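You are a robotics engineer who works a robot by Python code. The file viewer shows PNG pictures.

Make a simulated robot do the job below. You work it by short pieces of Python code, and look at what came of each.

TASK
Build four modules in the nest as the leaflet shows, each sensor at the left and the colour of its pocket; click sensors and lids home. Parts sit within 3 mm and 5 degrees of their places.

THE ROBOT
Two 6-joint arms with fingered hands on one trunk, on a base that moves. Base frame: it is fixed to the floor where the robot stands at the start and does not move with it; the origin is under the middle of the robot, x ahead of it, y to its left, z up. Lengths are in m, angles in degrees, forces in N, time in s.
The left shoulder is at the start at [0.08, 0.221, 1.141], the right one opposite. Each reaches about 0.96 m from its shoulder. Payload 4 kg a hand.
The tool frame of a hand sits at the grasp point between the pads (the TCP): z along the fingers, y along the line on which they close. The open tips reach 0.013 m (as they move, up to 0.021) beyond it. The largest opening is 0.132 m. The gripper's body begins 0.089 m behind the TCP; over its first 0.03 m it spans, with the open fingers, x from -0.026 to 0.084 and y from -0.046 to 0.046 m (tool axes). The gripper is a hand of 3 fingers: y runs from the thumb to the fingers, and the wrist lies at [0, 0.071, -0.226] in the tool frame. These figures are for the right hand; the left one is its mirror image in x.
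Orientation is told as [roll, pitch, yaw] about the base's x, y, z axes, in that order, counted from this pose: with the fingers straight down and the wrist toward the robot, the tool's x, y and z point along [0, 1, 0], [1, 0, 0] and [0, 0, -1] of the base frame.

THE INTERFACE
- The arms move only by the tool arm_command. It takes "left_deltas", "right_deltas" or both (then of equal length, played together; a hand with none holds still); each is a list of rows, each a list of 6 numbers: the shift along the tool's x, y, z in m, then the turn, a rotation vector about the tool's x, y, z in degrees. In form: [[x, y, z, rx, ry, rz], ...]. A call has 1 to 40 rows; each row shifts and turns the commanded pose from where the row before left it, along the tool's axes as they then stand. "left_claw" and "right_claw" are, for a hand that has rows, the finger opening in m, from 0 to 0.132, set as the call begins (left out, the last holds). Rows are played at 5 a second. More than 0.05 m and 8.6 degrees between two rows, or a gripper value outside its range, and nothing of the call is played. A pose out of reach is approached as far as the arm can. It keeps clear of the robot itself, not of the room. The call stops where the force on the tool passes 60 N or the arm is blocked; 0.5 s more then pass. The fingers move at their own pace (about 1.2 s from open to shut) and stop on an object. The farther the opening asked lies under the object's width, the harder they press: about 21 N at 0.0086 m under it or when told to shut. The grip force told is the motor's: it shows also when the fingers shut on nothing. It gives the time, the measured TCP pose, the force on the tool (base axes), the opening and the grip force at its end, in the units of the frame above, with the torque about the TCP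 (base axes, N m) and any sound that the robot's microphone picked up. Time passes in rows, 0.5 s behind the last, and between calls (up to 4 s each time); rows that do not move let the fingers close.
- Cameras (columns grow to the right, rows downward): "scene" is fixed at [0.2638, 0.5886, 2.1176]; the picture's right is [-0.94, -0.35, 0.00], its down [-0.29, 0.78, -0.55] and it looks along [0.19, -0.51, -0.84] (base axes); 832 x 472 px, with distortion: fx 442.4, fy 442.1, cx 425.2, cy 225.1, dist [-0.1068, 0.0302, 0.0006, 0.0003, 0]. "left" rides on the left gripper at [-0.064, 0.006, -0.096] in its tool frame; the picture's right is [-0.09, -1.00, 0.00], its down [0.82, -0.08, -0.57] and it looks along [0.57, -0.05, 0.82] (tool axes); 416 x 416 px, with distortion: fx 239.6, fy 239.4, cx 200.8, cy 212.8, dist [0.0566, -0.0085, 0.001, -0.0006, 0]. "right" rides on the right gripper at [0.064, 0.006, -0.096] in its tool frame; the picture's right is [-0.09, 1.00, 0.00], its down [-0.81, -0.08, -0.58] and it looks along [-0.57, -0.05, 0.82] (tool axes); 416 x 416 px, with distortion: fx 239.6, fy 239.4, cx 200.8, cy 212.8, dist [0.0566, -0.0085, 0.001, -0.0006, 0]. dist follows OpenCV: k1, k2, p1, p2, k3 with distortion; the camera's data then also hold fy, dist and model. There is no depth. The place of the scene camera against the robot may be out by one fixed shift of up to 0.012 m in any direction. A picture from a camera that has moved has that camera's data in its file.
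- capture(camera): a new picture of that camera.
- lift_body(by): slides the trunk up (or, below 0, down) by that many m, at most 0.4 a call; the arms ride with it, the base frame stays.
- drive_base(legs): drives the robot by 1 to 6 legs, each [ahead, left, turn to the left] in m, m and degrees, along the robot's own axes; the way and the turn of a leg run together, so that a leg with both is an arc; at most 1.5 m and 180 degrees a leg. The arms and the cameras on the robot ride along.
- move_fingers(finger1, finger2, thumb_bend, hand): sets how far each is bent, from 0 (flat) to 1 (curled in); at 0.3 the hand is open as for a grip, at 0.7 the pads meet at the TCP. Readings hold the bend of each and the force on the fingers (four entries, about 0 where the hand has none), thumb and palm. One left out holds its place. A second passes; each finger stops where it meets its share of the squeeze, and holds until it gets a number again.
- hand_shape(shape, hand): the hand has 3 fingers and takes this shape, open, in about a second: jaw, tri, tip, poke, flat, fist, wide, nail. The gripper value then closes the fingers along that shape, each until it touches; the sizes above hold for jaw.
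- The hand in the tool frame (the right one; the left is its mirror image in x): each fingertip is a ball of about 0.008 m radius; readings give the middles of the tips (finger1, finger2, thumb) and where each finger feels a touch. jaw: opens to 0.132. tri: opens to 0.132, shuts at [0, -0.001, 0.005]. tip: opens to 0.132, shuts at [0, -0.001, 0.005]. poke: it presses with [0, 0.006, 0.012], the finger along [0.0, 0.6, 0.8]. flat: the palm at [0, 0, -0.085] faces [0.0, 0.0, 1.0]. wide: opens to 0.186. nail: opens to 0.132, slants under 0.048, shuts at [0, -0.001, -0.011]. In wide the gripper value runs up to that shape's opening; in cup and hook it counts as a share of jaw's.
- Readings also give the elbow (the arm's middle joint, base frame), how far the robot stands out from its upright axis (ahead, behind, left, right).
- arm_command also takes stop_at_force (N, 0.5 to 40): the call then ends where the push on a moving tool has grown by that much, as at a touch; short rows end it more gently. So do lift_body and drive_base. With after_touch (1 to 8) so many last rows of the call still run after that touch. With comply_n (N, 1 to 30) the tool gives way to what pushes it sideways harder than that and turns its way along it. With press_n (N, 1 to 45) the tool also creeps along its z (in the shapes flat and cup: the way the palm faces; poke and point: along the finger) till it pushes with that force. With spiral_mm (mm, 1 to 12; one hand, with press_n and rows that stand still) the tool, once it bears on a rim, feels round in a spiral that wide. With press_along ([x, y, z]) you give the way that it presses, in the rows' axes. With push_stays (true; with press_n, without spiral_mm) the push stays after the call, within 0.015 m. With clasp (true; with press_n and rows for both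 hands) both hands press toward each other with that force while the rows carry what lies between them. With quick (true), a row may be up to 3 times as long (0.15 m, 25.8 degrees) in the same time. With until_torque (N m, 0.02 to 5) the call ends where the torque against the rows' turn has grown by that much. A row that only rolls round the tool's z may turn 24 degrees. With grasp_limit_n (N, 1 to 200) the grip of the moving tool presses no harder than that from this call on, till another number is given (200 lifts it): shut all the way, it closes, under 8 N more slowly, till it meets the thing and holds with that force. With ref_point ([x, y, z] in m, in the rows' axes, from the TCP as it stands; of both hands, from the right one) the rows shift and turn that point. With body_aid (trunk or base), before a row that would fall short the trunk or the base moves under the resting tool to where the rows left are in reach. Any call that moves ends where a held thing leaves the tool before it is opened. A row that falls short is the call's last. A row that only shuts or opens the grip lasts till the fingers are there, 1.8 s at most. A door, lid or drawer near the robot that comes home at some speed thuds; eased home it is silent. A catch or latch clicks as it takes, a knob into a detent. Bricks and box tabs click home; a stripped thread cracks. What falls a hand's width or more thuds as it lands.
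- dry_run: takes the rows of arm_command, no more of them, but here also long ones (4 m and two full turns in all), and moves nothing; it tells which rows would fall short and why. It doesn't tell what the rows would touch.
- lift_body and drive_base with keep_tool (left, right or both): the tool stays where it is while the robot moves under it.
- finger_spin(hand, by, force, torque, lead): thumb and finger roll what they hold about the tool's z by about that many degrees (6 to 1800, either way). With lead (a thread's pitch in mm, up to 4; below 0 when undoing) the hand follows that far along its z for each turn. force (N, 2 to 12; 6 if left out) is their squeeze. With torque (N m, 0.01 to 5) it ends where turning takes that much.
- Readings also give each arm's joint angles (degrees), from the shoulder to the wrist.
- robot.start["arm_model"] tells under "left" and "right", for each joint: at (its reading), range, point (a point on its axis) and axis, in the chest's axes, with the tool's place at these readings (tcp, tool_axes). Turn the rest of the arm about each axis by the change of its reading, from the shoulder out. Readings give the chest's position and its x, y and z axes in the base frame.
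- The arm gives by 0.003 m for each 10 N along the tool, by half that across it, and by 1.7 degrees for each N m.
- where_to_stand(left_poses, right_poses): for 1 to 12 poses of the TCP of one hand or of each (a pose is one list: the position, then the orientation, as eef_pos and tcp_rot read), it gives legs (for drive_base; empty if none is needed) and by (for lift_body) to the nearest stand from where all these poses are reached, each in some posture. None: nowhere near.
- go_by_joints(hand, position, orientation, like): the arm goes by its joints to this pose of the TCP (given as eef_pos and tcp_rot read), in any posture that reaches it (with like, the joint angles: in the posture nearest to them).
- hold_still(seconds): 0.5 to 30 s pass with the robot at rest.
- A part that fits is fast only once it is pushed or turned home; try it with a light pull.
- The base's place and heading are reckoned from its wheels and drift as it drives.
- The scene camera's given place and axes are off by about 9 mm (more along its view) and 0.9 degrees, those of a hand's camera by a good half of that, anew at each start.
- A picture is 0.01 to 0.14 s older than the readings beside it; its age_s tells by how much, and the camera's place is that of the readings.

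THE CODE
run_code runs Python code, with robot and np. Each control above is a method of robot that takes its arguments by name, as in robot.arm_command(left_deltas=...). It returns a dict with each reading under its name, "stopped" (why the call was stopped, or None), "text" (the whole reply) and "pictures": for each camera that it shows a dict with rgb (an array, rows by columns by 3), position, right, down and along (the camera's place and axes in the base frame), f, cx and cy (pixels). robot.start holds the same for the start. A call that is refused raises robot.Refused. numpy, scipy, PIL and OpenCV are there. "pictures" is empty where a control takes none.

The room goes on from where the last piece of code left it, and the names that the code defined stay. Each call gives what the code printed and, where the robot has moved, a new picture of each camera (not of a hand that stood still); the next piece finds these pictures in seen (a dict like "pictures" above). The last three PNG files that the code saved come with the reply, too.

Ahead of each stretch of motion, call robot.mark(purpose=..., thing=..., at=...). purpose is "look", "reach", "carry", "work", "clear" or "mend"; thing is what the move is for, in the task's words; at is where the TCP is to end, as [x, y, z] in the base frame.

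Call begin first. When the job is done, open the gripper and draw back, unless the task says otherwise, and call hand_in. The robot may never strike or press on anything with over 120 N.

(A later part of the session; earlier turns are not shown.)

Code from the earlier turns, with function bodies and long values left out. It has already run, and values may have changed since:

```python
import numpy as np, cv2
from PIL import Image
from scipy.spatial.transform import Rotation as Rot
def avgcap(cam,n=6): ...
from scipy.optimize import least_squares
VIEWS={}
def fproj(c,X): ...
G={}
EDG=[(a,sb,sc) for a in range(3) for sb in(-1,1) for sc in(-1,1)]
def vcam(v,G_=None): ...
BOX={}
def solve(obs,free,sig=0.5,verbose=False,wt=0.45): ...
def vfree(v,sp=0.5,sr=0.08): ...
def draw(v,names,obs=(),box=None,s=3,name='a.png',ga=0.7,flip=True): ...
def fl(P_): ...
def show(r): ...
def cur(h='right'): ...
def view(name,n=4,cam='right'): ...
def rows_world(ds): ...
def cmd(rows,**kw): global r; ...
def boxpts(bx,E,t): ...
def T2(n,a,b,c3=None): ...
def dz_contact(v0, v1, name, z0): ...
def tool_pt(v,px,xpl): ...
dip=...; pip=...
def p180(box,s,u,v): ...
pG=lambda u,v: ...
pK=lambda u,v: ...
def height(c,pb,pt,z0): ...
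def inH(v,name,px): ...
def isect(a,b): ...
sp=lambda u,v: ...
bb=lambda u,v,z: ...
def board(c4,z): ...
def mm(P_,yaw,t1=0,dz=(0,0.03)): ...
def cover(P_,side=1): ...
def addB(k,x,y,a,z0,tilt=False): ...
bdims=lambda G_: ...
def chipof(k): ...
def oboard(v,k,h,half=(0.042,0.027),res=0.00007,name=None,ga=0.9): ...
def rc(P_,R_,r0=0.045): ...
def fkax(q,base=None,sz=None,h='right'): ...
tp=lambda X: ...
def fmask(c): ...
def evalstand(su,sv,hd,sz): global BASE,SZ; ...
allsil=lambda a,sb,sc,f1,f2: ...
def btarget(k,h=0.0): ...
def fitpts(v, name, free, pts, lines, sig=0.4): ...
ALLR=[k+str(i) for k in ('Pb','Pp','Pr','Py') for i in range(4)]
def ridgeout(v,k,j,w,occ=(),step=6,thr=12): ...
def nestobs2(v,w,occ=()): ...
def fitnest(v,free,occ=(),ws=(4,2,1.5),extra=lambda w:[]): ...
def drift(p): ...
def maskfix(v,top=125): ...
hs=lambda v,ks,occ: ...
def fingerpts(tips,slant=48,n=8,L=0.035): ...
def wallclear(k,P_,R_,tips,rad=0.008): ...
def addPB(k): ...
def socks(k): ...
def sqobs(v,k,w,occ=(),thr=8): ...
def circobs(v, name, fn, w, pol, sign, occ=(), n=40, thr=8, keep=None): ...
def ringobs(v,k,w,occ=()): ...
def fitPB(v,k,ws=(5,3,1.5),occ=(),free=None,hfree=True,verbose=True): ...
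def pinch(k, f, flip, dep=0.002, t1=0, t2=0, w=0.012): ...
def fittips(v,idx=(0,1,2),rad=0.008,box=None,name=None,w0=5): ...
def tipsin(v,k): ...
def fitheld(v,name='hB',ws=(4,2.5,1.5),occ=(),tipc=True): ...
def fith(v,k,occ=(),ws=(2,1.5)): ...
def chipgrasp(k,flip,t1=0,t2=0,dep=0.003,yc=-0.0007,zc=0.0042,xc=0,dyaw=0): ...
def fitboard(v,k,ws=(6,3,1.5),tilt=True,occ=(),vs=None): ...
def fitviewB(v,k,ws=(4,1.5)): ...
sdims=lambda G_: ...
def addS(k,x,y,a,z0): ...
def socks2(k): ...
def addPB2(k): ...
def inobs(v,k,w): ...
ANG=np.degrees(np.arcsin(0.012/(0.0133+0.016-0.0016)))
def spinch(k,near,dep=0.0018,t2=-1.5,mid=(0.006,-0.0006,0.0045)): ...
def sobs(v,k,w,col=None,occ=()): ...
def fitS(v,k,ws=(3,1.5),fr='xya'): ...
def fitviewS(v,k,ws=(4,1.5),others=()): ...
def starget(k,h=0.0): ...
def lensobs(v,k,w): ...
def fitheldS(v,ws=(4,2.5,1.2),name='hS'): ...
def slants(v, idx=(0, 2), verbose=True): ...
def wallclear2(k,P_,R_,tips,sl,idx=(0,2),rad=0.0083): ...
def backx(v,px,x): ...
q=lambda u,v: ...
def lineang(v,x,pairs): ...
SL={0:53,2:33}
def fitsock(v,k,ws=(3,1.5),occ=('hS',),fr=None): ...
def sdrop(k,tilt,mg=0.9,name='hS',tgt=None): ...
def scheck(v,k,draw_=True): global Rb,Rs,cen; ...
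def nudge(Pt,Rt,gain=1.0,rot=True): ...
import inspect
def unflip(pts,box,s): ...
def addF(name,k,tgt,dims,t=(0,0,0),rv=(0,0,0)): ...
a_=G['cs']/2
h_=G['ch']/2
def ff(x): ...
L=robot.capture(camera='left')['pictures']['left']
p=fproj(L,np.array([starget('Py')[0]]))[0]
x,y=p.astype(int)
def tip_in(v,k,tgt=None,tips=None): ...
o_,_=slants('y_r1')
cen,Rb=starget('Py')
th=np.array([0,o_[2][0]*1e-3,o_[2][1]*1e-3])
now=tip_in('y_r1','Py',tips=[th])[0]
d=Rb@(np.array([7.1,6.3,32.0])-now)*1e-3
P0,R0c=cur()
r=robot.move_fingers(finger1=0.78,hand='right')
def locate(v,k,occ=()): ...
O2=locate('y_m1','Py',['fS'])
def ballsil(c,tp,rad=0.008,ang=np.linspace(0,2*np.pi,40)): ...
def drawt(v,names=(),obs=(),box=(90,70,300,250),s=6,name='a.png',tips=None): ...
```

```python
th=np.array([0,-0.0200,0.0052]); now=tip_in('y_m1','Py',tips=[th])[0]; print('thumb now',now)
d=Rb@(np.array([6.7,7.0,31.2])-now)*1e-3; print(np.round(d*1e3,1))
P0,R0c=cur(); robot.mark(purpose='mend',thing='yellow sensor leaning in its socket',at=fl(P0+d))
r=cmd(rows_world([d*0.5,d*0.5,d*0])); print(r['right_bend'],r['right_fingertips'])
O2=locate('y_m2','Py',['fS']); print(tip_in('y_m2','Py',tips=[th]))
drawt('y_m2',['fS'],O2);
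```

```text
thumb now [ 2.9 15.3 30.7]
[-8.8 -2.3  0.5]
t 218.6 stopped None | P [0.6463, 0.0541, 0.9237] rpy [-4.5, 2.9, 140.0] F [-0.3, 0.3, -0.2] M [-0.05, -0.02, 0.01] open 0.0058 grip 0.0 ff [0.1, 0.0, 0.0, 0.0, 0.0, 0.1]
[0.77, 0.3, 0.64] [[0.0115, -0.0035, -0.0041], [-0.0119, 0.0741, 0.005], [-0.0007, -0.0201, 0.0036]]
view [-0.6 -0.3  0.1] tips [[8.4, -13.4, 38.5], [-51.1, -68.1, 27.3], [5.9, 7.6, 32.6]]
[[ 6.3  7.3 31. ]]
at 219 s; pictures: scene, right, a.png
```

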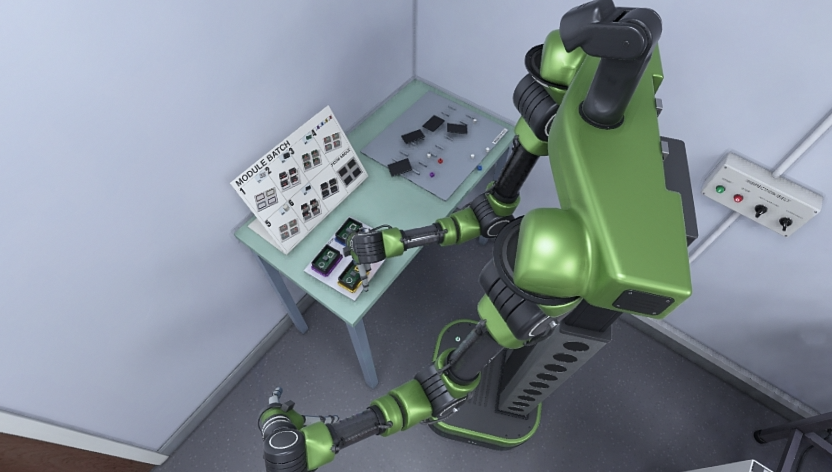

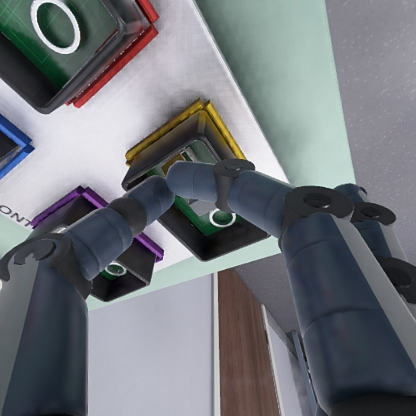

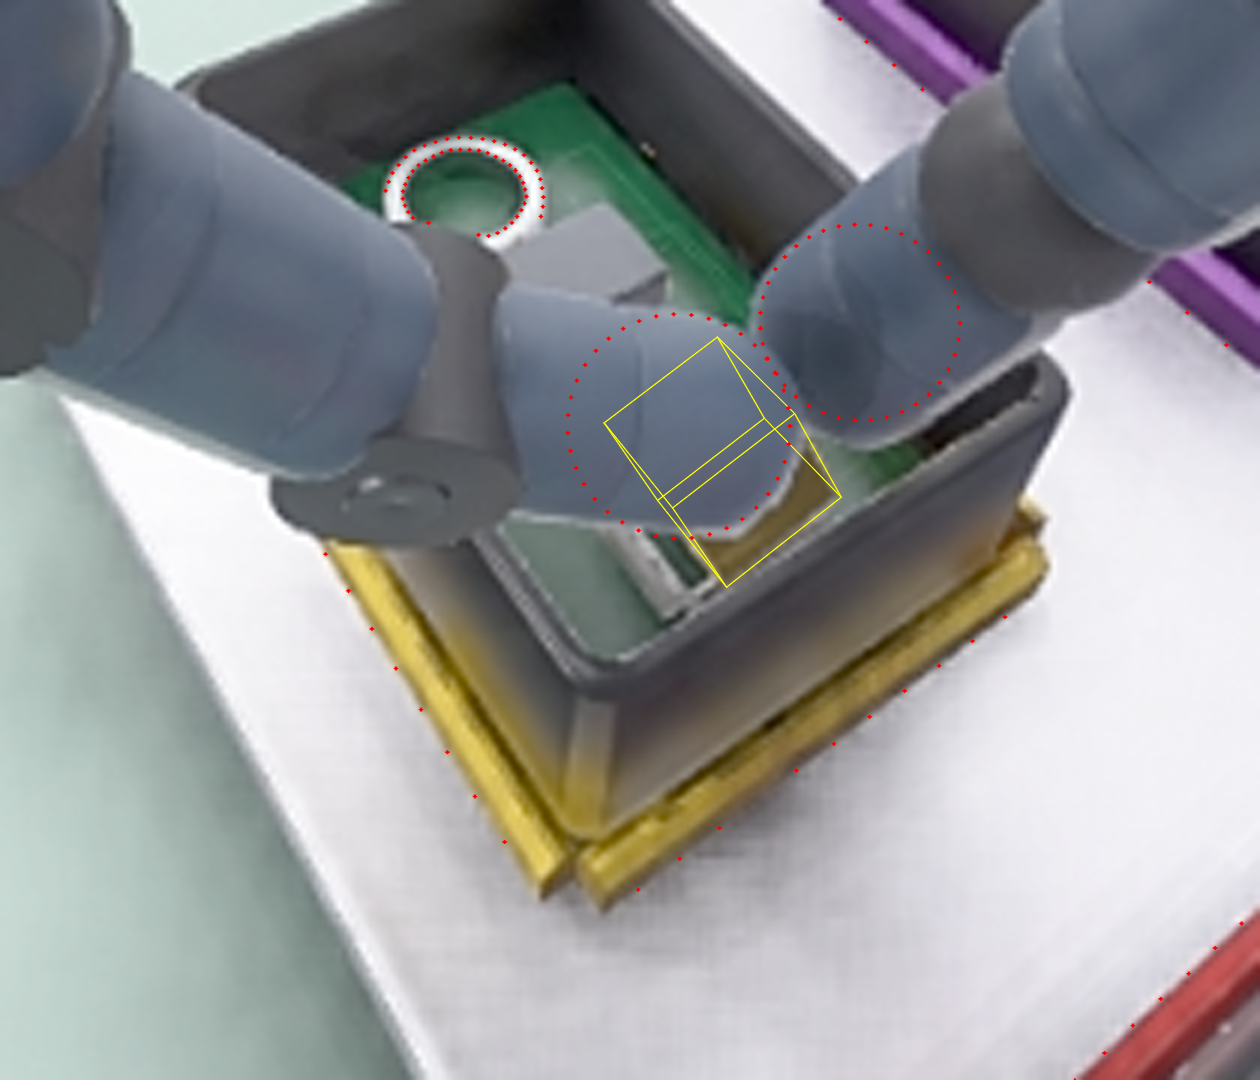

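```python
ds=[Rb@np.array(x)*1e-3 for x in [(0.7,-0.6,-1.3),(0,0,-1.2),(-0.1,-0.2,-1.0),(-0.1,-0.2,-1.0),(-0.1,-0.1,-1.0),(0,0,-1.0)]]
robot.mark(purpose='mend',thing='yellow sensor leaning in its socket',at=fl(cur()[0]+sum(ds)))
r=cmd(rows_world(ds),stop_at_force=3); print(r['right_bend'],r['right_fingertips'],r.get('right_touch'))
O2=locate('y_m3','Py',['fS']); print(tip_in('y_m3','Py',tips=[th]))
drawt('y_m3',['fS'],O2);
def leftcrop(P_,name='b.png',hw=(40,30),s=12,n=4):
    Ls=[robot.capture(camera='left')['pictures']['left'] for _ in range(n)]; L=Ls[0]; im=np.mean([l['rgb'] for l in Ls],0).astype(np.uint8)
    x,y=fproj(L,np.array([P_]))[0].astype(int); Image.fromarray(cv2.resize(im[max(y-hw[1],0):y+hw[1],max(x-hw[0],0):x+hw[0]],None,fx=s,fy=s,interpolation=cv2.INTER_CUBIC)[::-1,::-1]).save(name)
leftcrop(starget('Py')[0])
```

```text
t 220.2 stopped None | P [0.6445, 0.0535, 0.9178] rpy [-4.5, 3.0, 140.0] F [0.6, -0.8, 2.3] M [-0.06, 0.01, 0.01] open 0.0054 grip 1.7 ff [0.0, 0.0, 0.1, 0.0, 2.5, 0.0]
[0.78, 0.3, 0.64] [[0.012, -0.0053, -0.0052], [-0.0119, 0.0741, 0.005], [-0.0001, -0.0191, 0.0036]] [None, None, [-0.001, -0.0164, 0.0116]]
view [-0.  -0.1 -0.7] tips [[10.5, -13.1, 33.1], [-50.4, -68.9, 20.7], [6.6, 5.6, 26.0]]
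[[ 7.   6.4 24.5]]
at 220 s; pictures: scene, right, a.png, b.png
```

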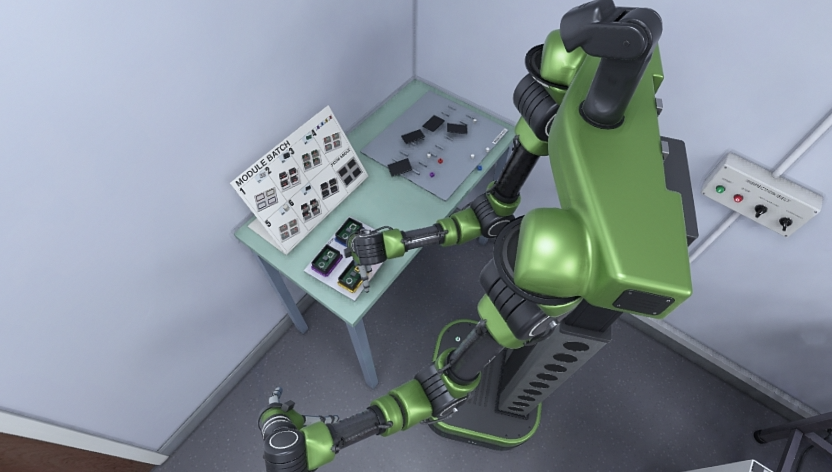

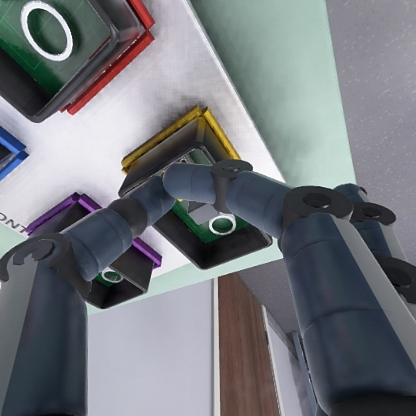

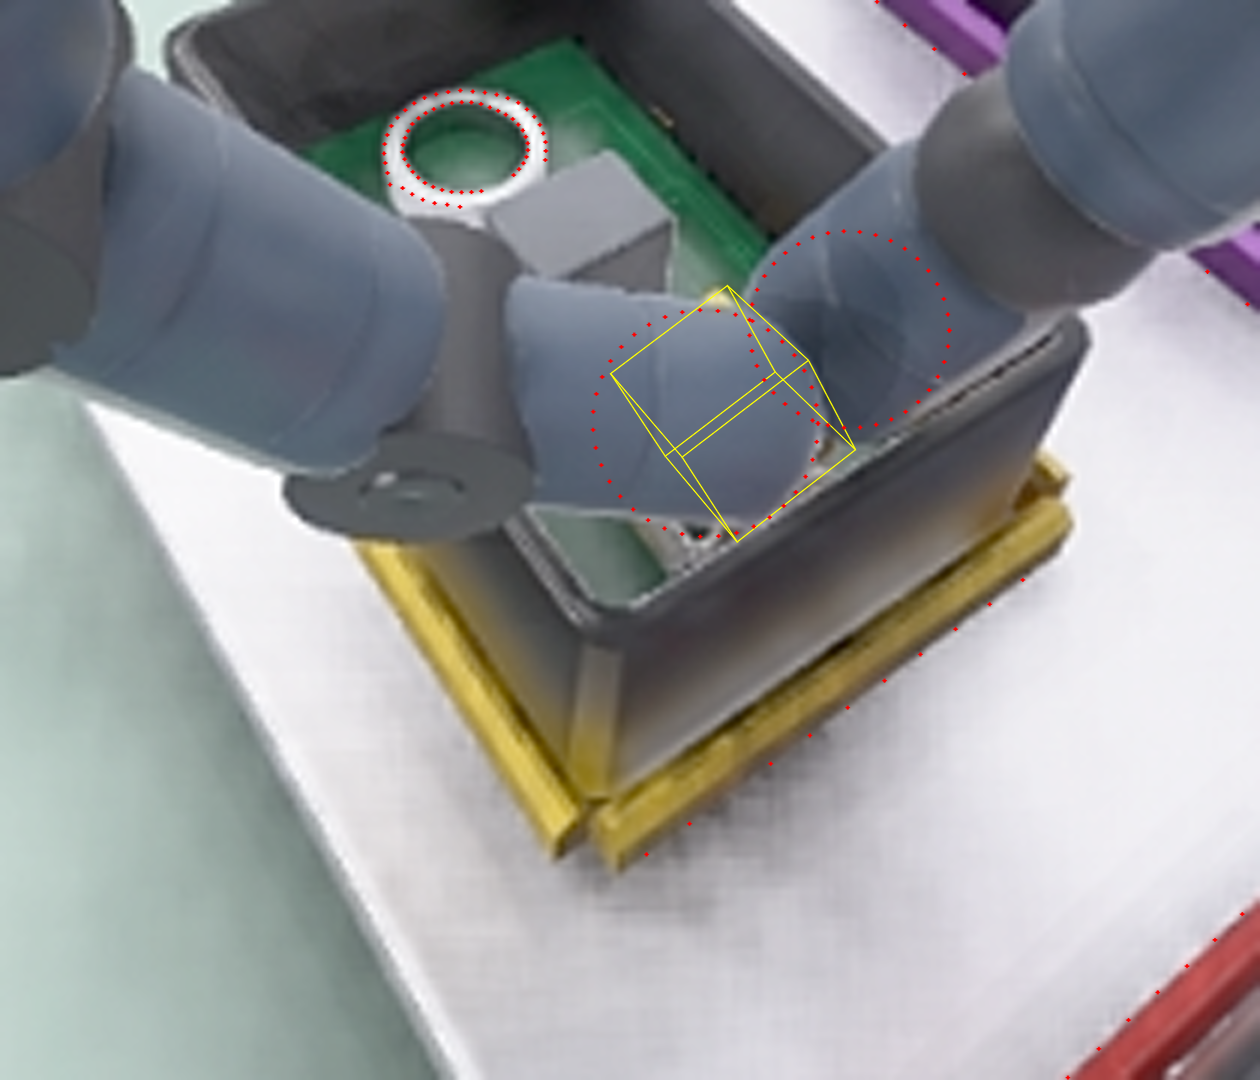

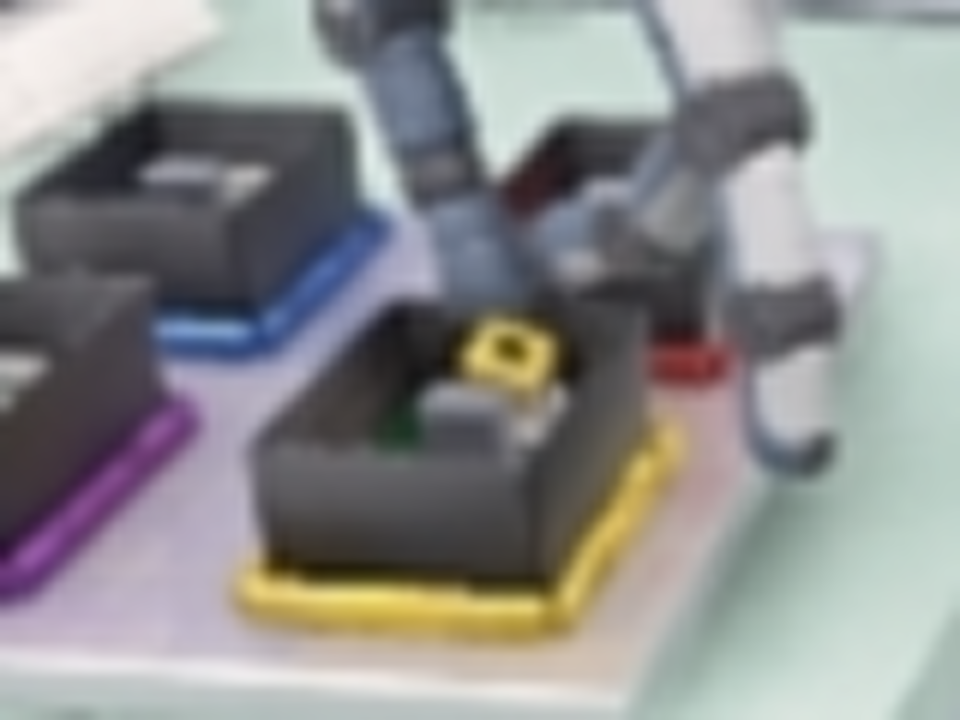

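```python
Ls=[robot.capture(camera='left')['pictures']['left'] for _ in range(12)]; L=dict(Ls[0]); L['rgb']=np.mean([l['rgb'] for l in Ls],0)
x,y=fproj(L,np.array([starget('Py')[0]]))[0].astype(int); print(x,y, np.round(Rb.T@(np.array(L['position'])-starget('Py')[0])*1e3))
bx=(x-30,y-14,x+20,y+26)
Image.fromarray(cv2.resize(L['rgb'][bx[1]:bx[3],bx[0]:bx[2]].astype(np.uint8),None,fx=24,fy=24,interpolation=cv2.INTER_LANCZOS4)[::-1,::-1]).save('a.png')
draw('y_m3',[],box=(140,140,220,200),s=15,name='b.png');
```

```text
244 239 [-522. -182.  215.]
at 220 s; pictures: a.png, b.png
```

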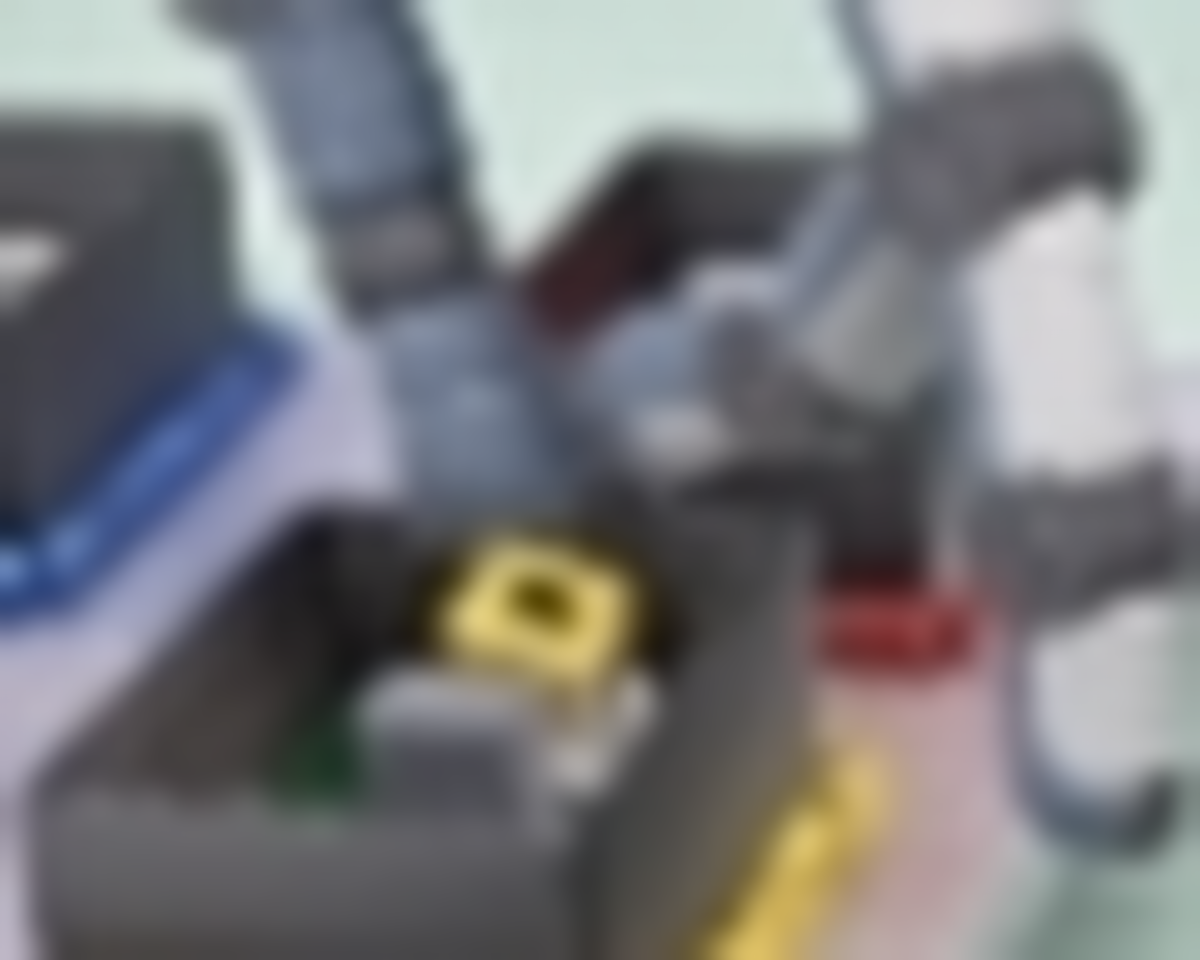

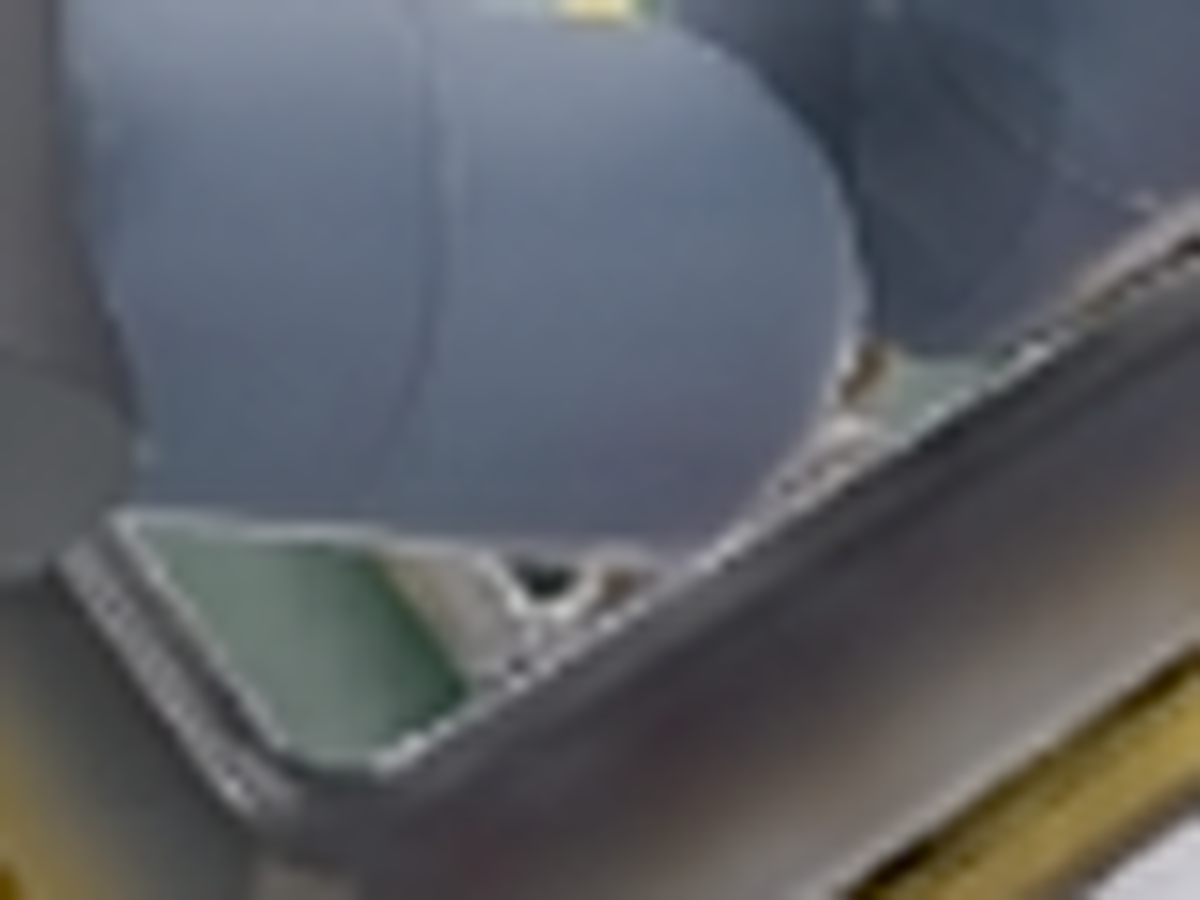

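```python
hb=BOX['HPy'](G,None); hh=np.array(hb[2]); print(np.round(Rb.T@(hb[0]-cen)*1e3,1),hh,np.round(Rb.T@hb[1],2))
def corner(b,sx,sy,sz): return b[0]+b[1]@(np.array(b[2])*[sx,sy,sz])
Lc=dict(L); 
def drawL(L,bx,names,off=(0,0),s=24,name='a.png'):
    im=cv2.resize(L['rgb'][bx[1]:bx[3],bx[0]:bx[2]].astype(np.uint8),None,fx=s,fy=s,interpolation=cv2.INTER_LANCZOS4)
    for k in names:
        b=BOX[k](G,None)
        for e in EDG:
            p=fproj(L,boxpts((b[0],b[1],b[2],0),[e]*2,np.array([-1.,1])))+off
            cv2.polylines(im,[np.round(((p-bx[:2]+.5)*s-.5)*16).astype(np.int32)],False,(255,0,0),1,cv2.LINE_AA,4)
    Image.fromarray(im[::-1,::-1]).save(name)
pc=unflip([(30,790),(300,505),(820,505),(600,850)],bx,24)
sg=np.sign((Rb.T@hb[1])[0,0])
pm=fproj(L,np.array([corner(hb,sg*sx,sg*sy,1) for sx,sy in[(-1,1),(1,1),(1,-1),(-1,-1)]])); print(np.round(pc-pm,2)); offL=(pc-pm).mean(0)
c=vcam('y_m3'); pl=unflip([(497,525),(645,575),(592,692),(430,645)],bx,24)-offL
ph=unflip([(605,-25),(897,362),(615,605)],(140,140,220,200),15)
Ml=np.array([(a_,a_,h_),(a_,-a_,h_),(-a_,-a_,h_),(-a_,a_,h_)]); Mh=np.array([(-a_,a_,h_),(a_,a_,-h_),(a_,-a_,-h_)])
def ff(x):
    R_=Rb@Rot.from_rotvec(np.radians(x[3:6])).as_matrix(); C=cen+Rb@x[:3]*1e-3
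    return np.r_[(fproj(L,C+Ml@R_.T)-pl+x[6:8]).ravel()/0.3,x[6:8]/0.5,(fproj(c,C+Mh@R_.T)-ph).ravel()/0.8]
s_=least_squares(ff,np.r_[0,0,4,15,-15,0.,0,0]); print(np.round(s_.x,1),np.round(s_.fun,1),np.round(np.sqrt(np.diag(np.linalg.inv(s_.jac.T@s_.jac))),1))
addF('fS','Py',starget,sdims,s_.x[:3],s_.x[3:6])
def prc(name,k):
    b=BOX[name](G,None); cen,Rb=starget(k); h_=b[2][2]
    for sx in(-1,1):
        for sy in(-1,1): print(sx,sy,'bottom',np.round((Rb.T@(corner(b,sx,sy,-1)-cen)+[0,0,h_])*1e3,1),'top',np.round((Rb.T@(corner(b,sx,sy,1)-cen)+[0,0,h_])*1e3,1))
prc('fS','Py'); print('touch',tip_in('y_m3','Py',tips=[r['right_touch'][2]]))
drawL(L,bx,['fS','HPy','BPyc'],offL-s_.x[6:8]); draw('y_m3',['fS']+['BPys%d'%j for j in range(4)],box=(140,125,220,200),s=13,name='b.png');
```

```text
[-23.9   0.9  -3.5] [0.04099481 0.02742308 0.01686013] [[-1. -0.  0.]
 [ 0. -1.  0.]
 [ 0.  0.  1.]]
[[-4.14 -3.7 ]
 [-2.43 -4.5 ]
 [-2.43 -3.21]
 [-3.33 -4.56]]
[  0.5  -1.    5.4  16.3 -38.   -7.5   0.2   0. ] [-1.1 -0.8  2.  -0.4  1.9  0.5 -3.   0.6  0.4  0.1  0.8 -0.8 -1.4 -0.1
  0.6  1. ] [0.5 0.6 1.1 2.4 4.3 1.8 0.3 0.4]
-1 -1 bottom [-0.9 -4.6  1.1] top [-8.9 -7.4 10.6]
-1 1 bottom [-0.5  8.1  5.1] top [-8.5  5.3 14.7]
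1 -1 bottom [ 9.5 -7.4  8.9] top [  1.6 -10.2  18.5]
1 1 bottom [ 9.9  5.3 12.9] top [ 2.   2.5 22.5]
touch [[ 4.1  4.4 18. ]]
at 220 s; pictures: a.png, b.png
```

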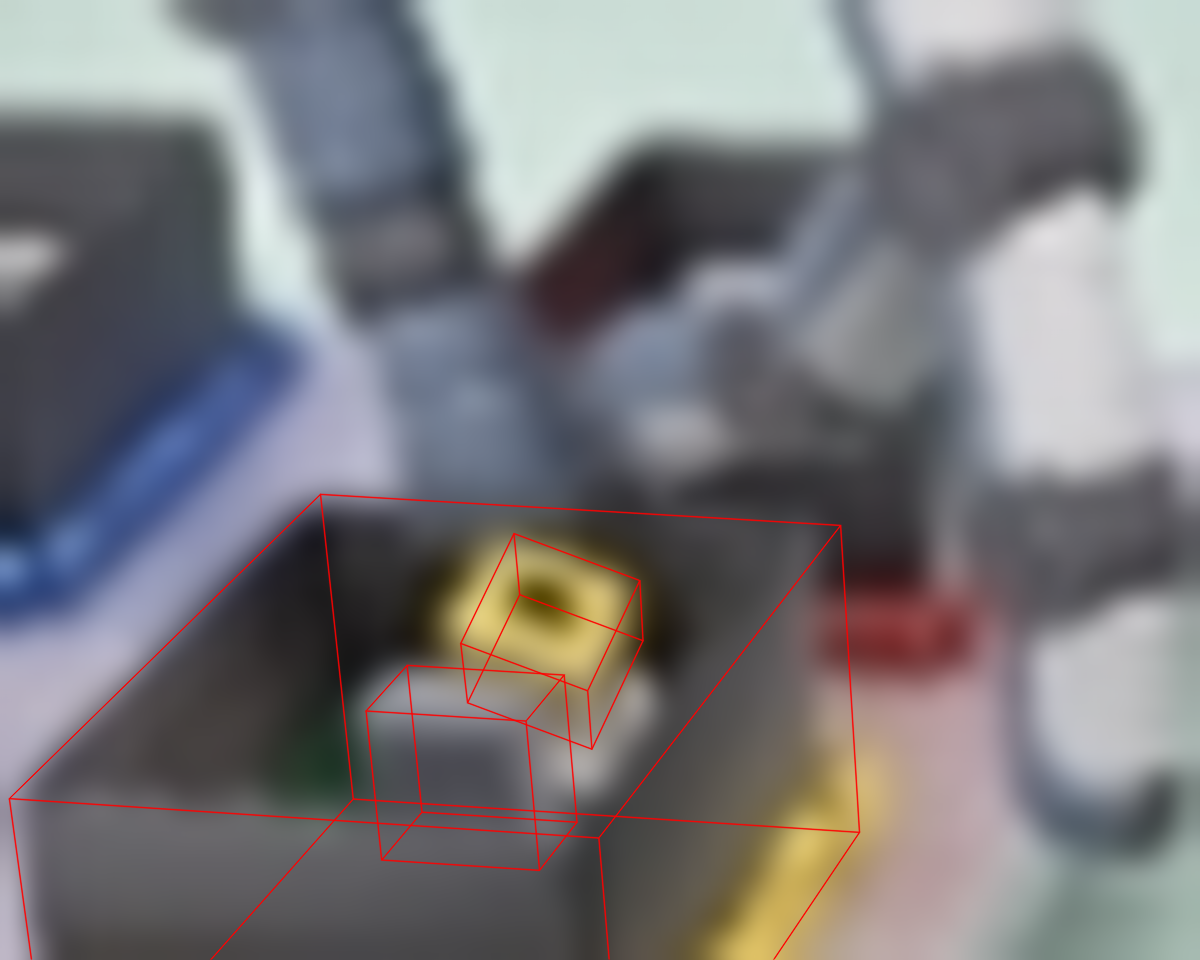

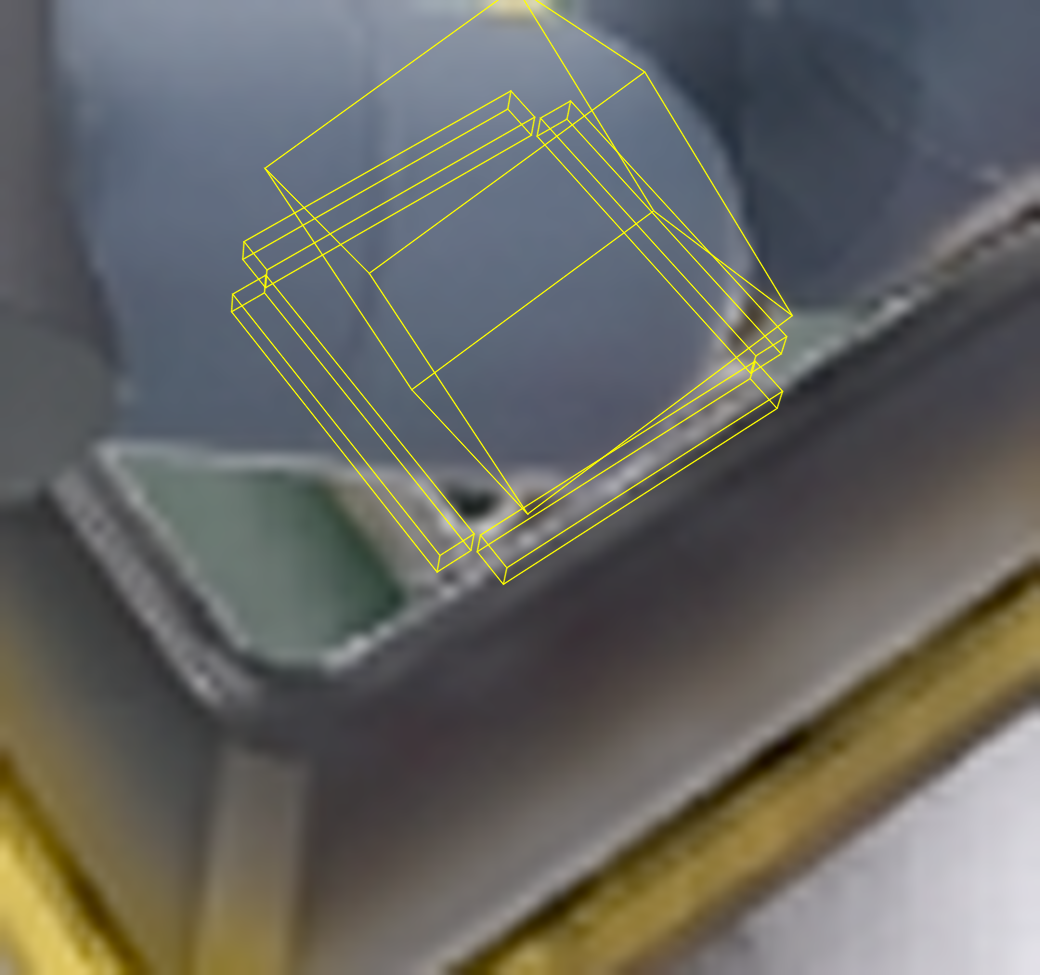

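```python
tc=tip_in('y_m3','Py',tips=[r['right_touch'][2]])[0]
def ff(x):
    R_=Rb@Rot.from_rotvec(np.radians(x[3:6])).as_matrix(); C=cen+Rb@x[:3]*1e-3
    pm=fproj(L,C+Ml@R_.T); pm=pm+(pm-pm.mean(0))/np.linalg.norm(pm-pm.mean(0),axis=1,keepdims=True)*x[8]
    T_=(Rb.T@(C+R_@np.array([a_,a_,h_])-cen)+[0,0,h_])*1e3
    low=(Rb.T@(C+R_@np.array([-a_,-a_,-h_])-cen)+[0,0,h_])[2]*1e3
    return np.r_[(pm-pl+x[6:8]).ravel()/0.3,x[6:8]/0.5,(x[8]-0.6)/0.4,(fproj(c,C+Mh@R_.T*0.97)-ph).ravel()/0.8,(T_-tc)/0.8,min(low,0)/0.4]
s_=least_squares(ff,np.r_[0,0,4,15,-15,0.,0,0,0.5]); print(np.round(s_.x,1),np.round(s_.fun,1),np.round(np.sqrt(np.diag(np.linalg.inv(s_.jac.T@s_.jac))),1))
addF('fS','Py',starget,sdims,s_.x[:3],s_.x[3:6]); prc('fS','Py')
# close-up of a socket from earlier views
ims=[]
for vv,kk in [('y_m1','Py'),('y_re','Py'),('sy8','Py'),('sy7','Py')]:
    c2=vcam(vv); x,y=fproj(c2,np.array([starget(kk,-0.003)[0]]))[0].astype(int); ims.append(draw(vv,[],box=(x-25,y-25,x+25,y+25),s=12,name=None))
Image.fromarray(np.vstack([np.hstack(ims[:2]),np.hstack(ims[2:])])).save('a.png')
```

```text
[ -0.2   0.2   3.2  14.2 -20.8  -2.9  -0.1   0.3   0.9] [ 1.1 -0.6 -0.3 -0.7 -0.2  0.2 -0.4  0.8 -0.2  0.7  0.6  0.2 -0.7 -0.1
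 -1.2 -0.2  1.3 -0.4  0.2  1.7 -0.3] [0.3 0.3 0.4 1.8 3.  1.5 0.2 0.2 0.1]
-1 -1 bottom [-4.2 -4.2 -0.1] top [-8.7 -7.1 11.4]
-1 1 bottom [-4.1  8.8  3.2] top [-8.7  5.8 14.7]
1 -1 bottom [ 8.3 -5.4  4.5] top [ 3.7 -8.3 16. ]
1 1 bottom [8.3 7.5 7.8] top [ 3.8  4.6 19.3]
at 220 s; pictures: a.png
```

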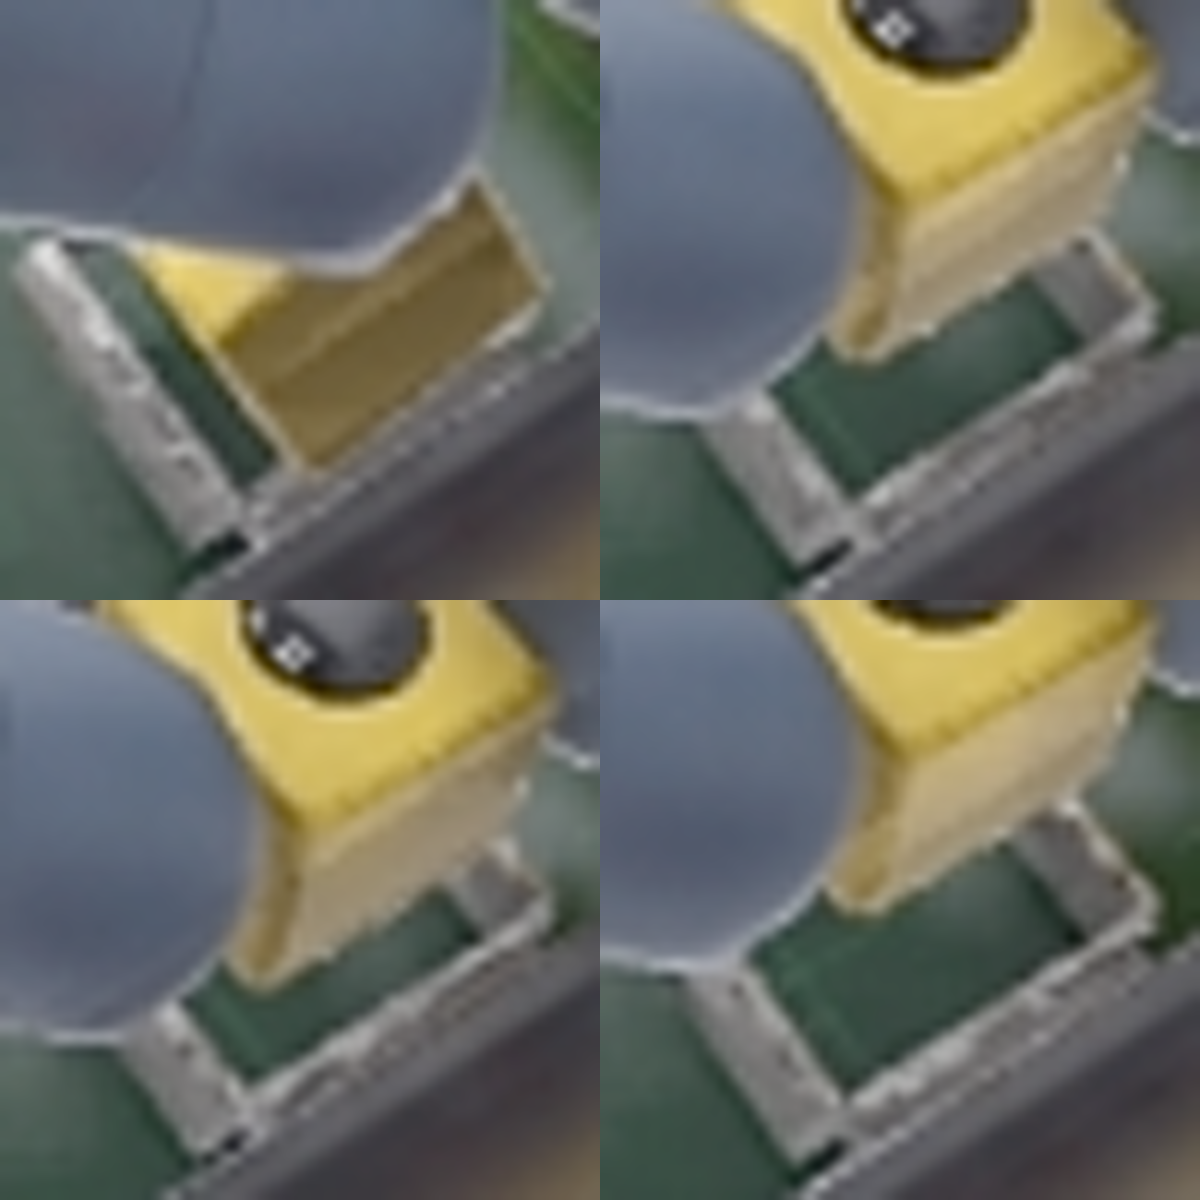

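```python
ds=[Rb@np.array(x)*1e-3 for x in [(-0.1,0,-0.8),(-0.1,0,-0.8),(-0.1,0,-0.8)]]
robot.mark(purpose='mend',thing='yellow sensor leaning in its socket',at=fl(cur()[0]+sum(ds)))
r=cmd(rows_world(ds),stop_at_force=5); print(r['right_bend'],r['right_fingertips'],r.get('right_touch'))
O2=locate('y_m4','Py',['fS']); print('F',np.round(Rb.T@r['right_force'],1))
if r.get('right_touch') and r['right_touch'][2]: print('touch',tip_in('y_m4','Py',tips=[r['right_touch'][2]]))
draw('y_m4',[],box=(140,120,230,200),s=13,name='a.png');
leftcrop(starget('Py')[0],hw=(25,20),s=20,n=8)
```

```text
t 221.6 stopped None | P [0.6434, 0.0546, 0.9162] rpy [-4.6, 3.2, 139.9] F [-0.1, -0.6, 5.9] M [-0.1, -0.09, -0.01] open 0.0055 grip 3.2 ff [0.0, 0.0, 0.1, 0.0, 6.4, 0.0]
[0.78, 0.3, 0.63] [[0.012, -0.0053, -0.0052], [-0.0119, 0.0741, 0.005], [-0.0001, -0.0191, 0.0036]] [None, None, [-0.0002, -0.0173, 0.0099]]
view [ 0.8 -0.3 -0.7] tips [[9.7, -13.2, 31.8], [-51.2, -68.9, 19.1], [5.8, 5.5, 24.8]]
F [0.6 0.  5.9]
touch [[ 4.6  4.6 18.4]]
at 222 s; pictures: scene, a.png, b.png
```

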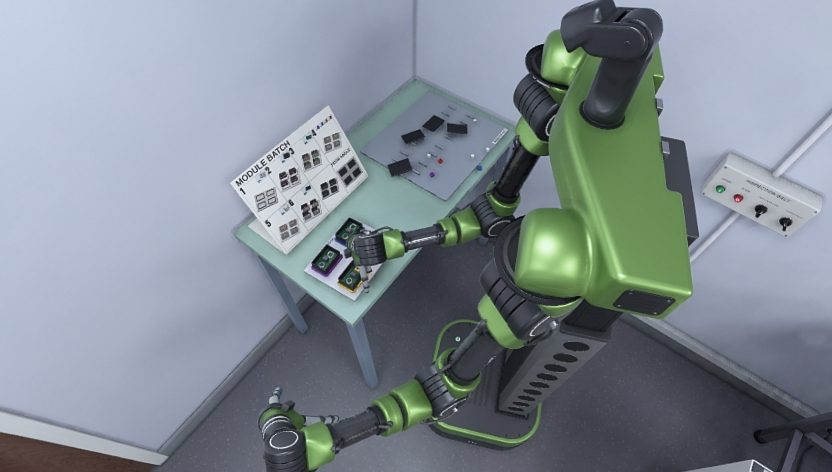

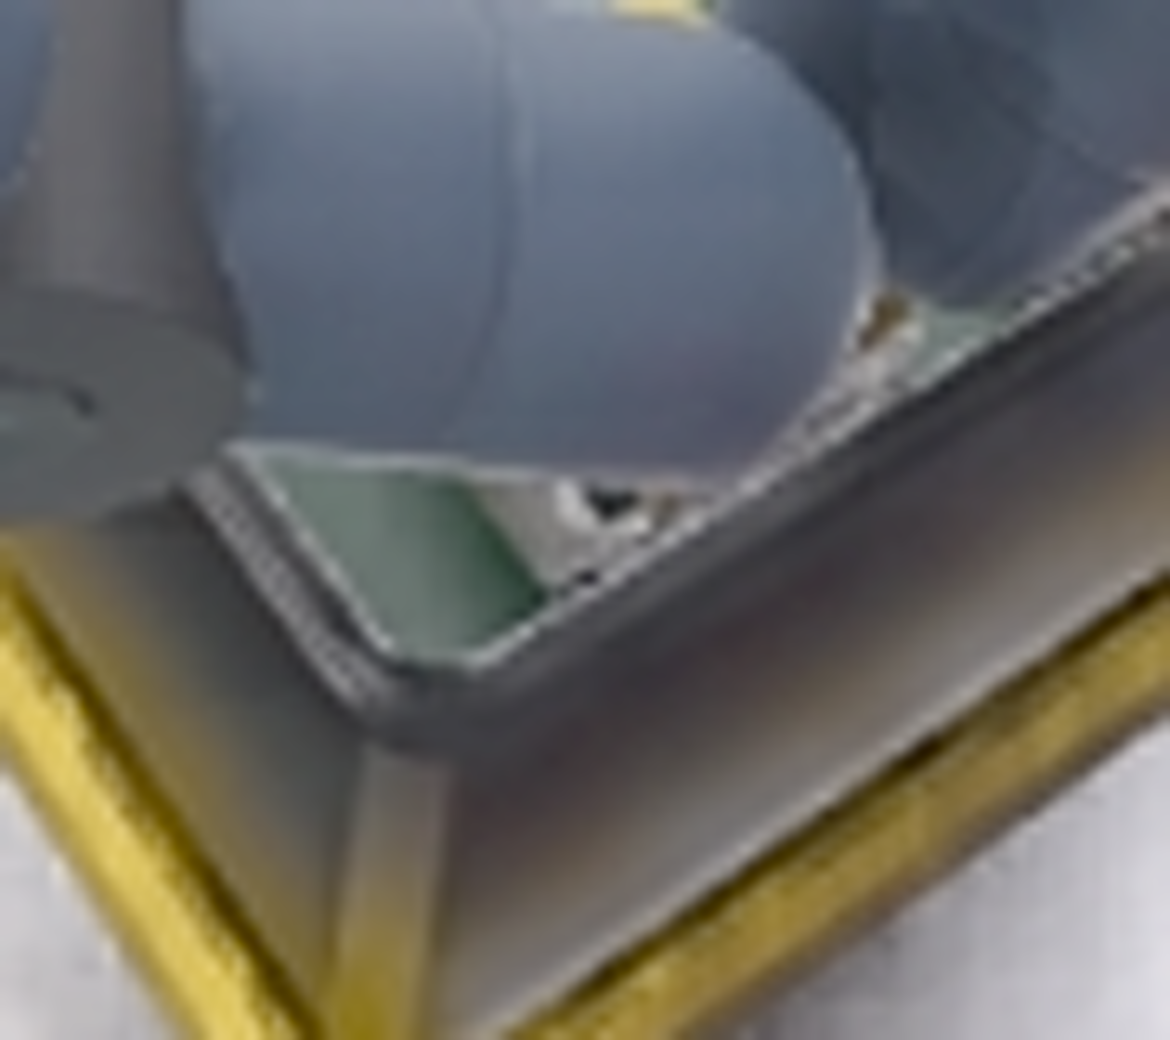

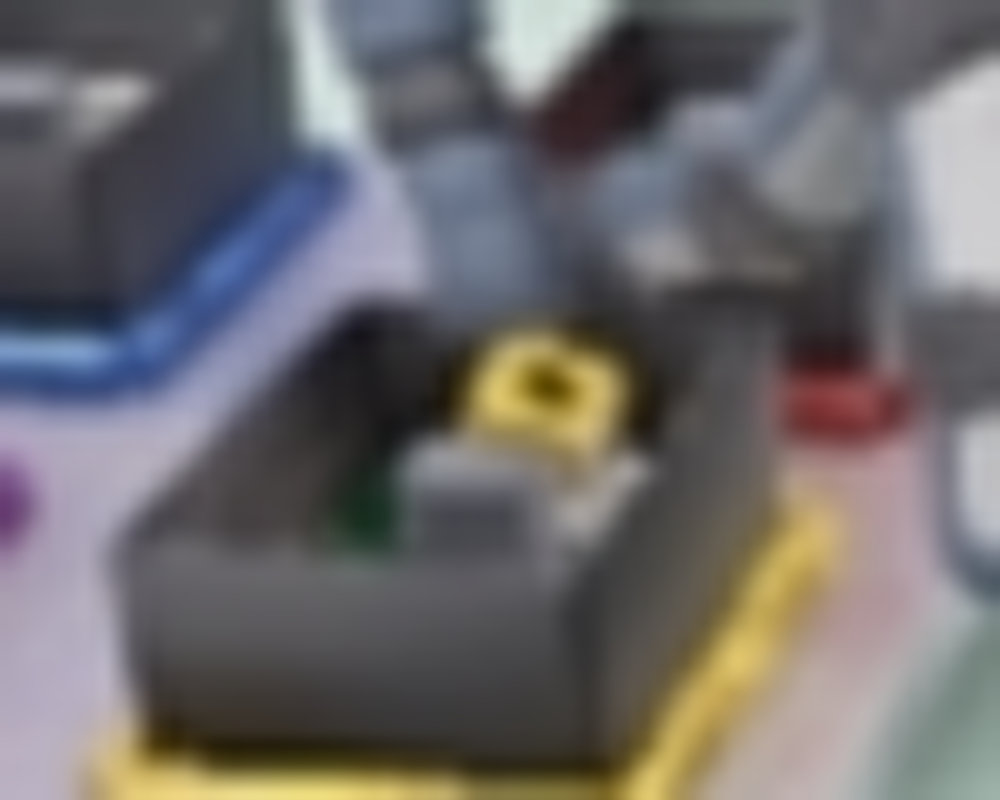

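```python
print(type(ALLR), ALLR if len(str(ALLR))<300 else str(ALLR)[:300])
print(robot.start.keys())
print(robot.start['arm_model'].keys(), robot.start['arm_model']['right'].keys() if isinstance(robot.start['arm_model']['right'],dict) else '')
ims=[]
for vv in ['sy2','bd6','bd3','bb21','bc5','y_m1']:
    ims.append(draw(vv,[],box=(110,110,270,230),s=4,name=None))
Image.fromarray(np.vstack([np.hstack(ims[:2]),np.hstack(ims[2:4]),np.hstack(ims[4:])])).save('a.png')
L=avgcap('left',8); Image.fromarray(cv2.resize(L['rgb'],None,fx=3,fy=3,interpolation=cv2.INTER_CUBIC)[::-1,::-1]).save('b.png')
```

```text
<class 'list'> ['Pb0', 'Pb1', 'Pb2', 'Pb3', 'Pp0', 'Pp1', 'Pp2', 'Pp3', 'Pr0', 'Pr1', 'Pr2', 'Pr3', 'Py0', 'Py1', 'Py2', 'Py3']
dict_keys(['stopped', 'text', 'time_s', 'left_eef_pos', 'left_tcp_rot', 'left_force', 'left_moment', 'left_opening', 'left_finger_force', 'left_shape', 'left_bend', 'left_finger forces', 'left_fingertips', 'left_joint angles', 'left_elbow', 'right_eef_pos', 'right_tcp_rot', 'right_force', 'right_moment', 'right_opening', 'right_finger_force', 'right_shape', 'right_bend', 'right_finger forces', 'right_fingertips', 'right_joint angles', 'right_elbow', 'trunk travel left (down, up)', 'robot x, y, heading', 'stands out', 'chest position', 'chest axes', 'pictures', 'arm_model'])
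dict_keys(['left', 'right']) dict_keys(['at', 'range', 'point', 'axis', 'slides', 'tcp', 'tool_axes'])
at 222 s; pictures: a.png, b.png
```

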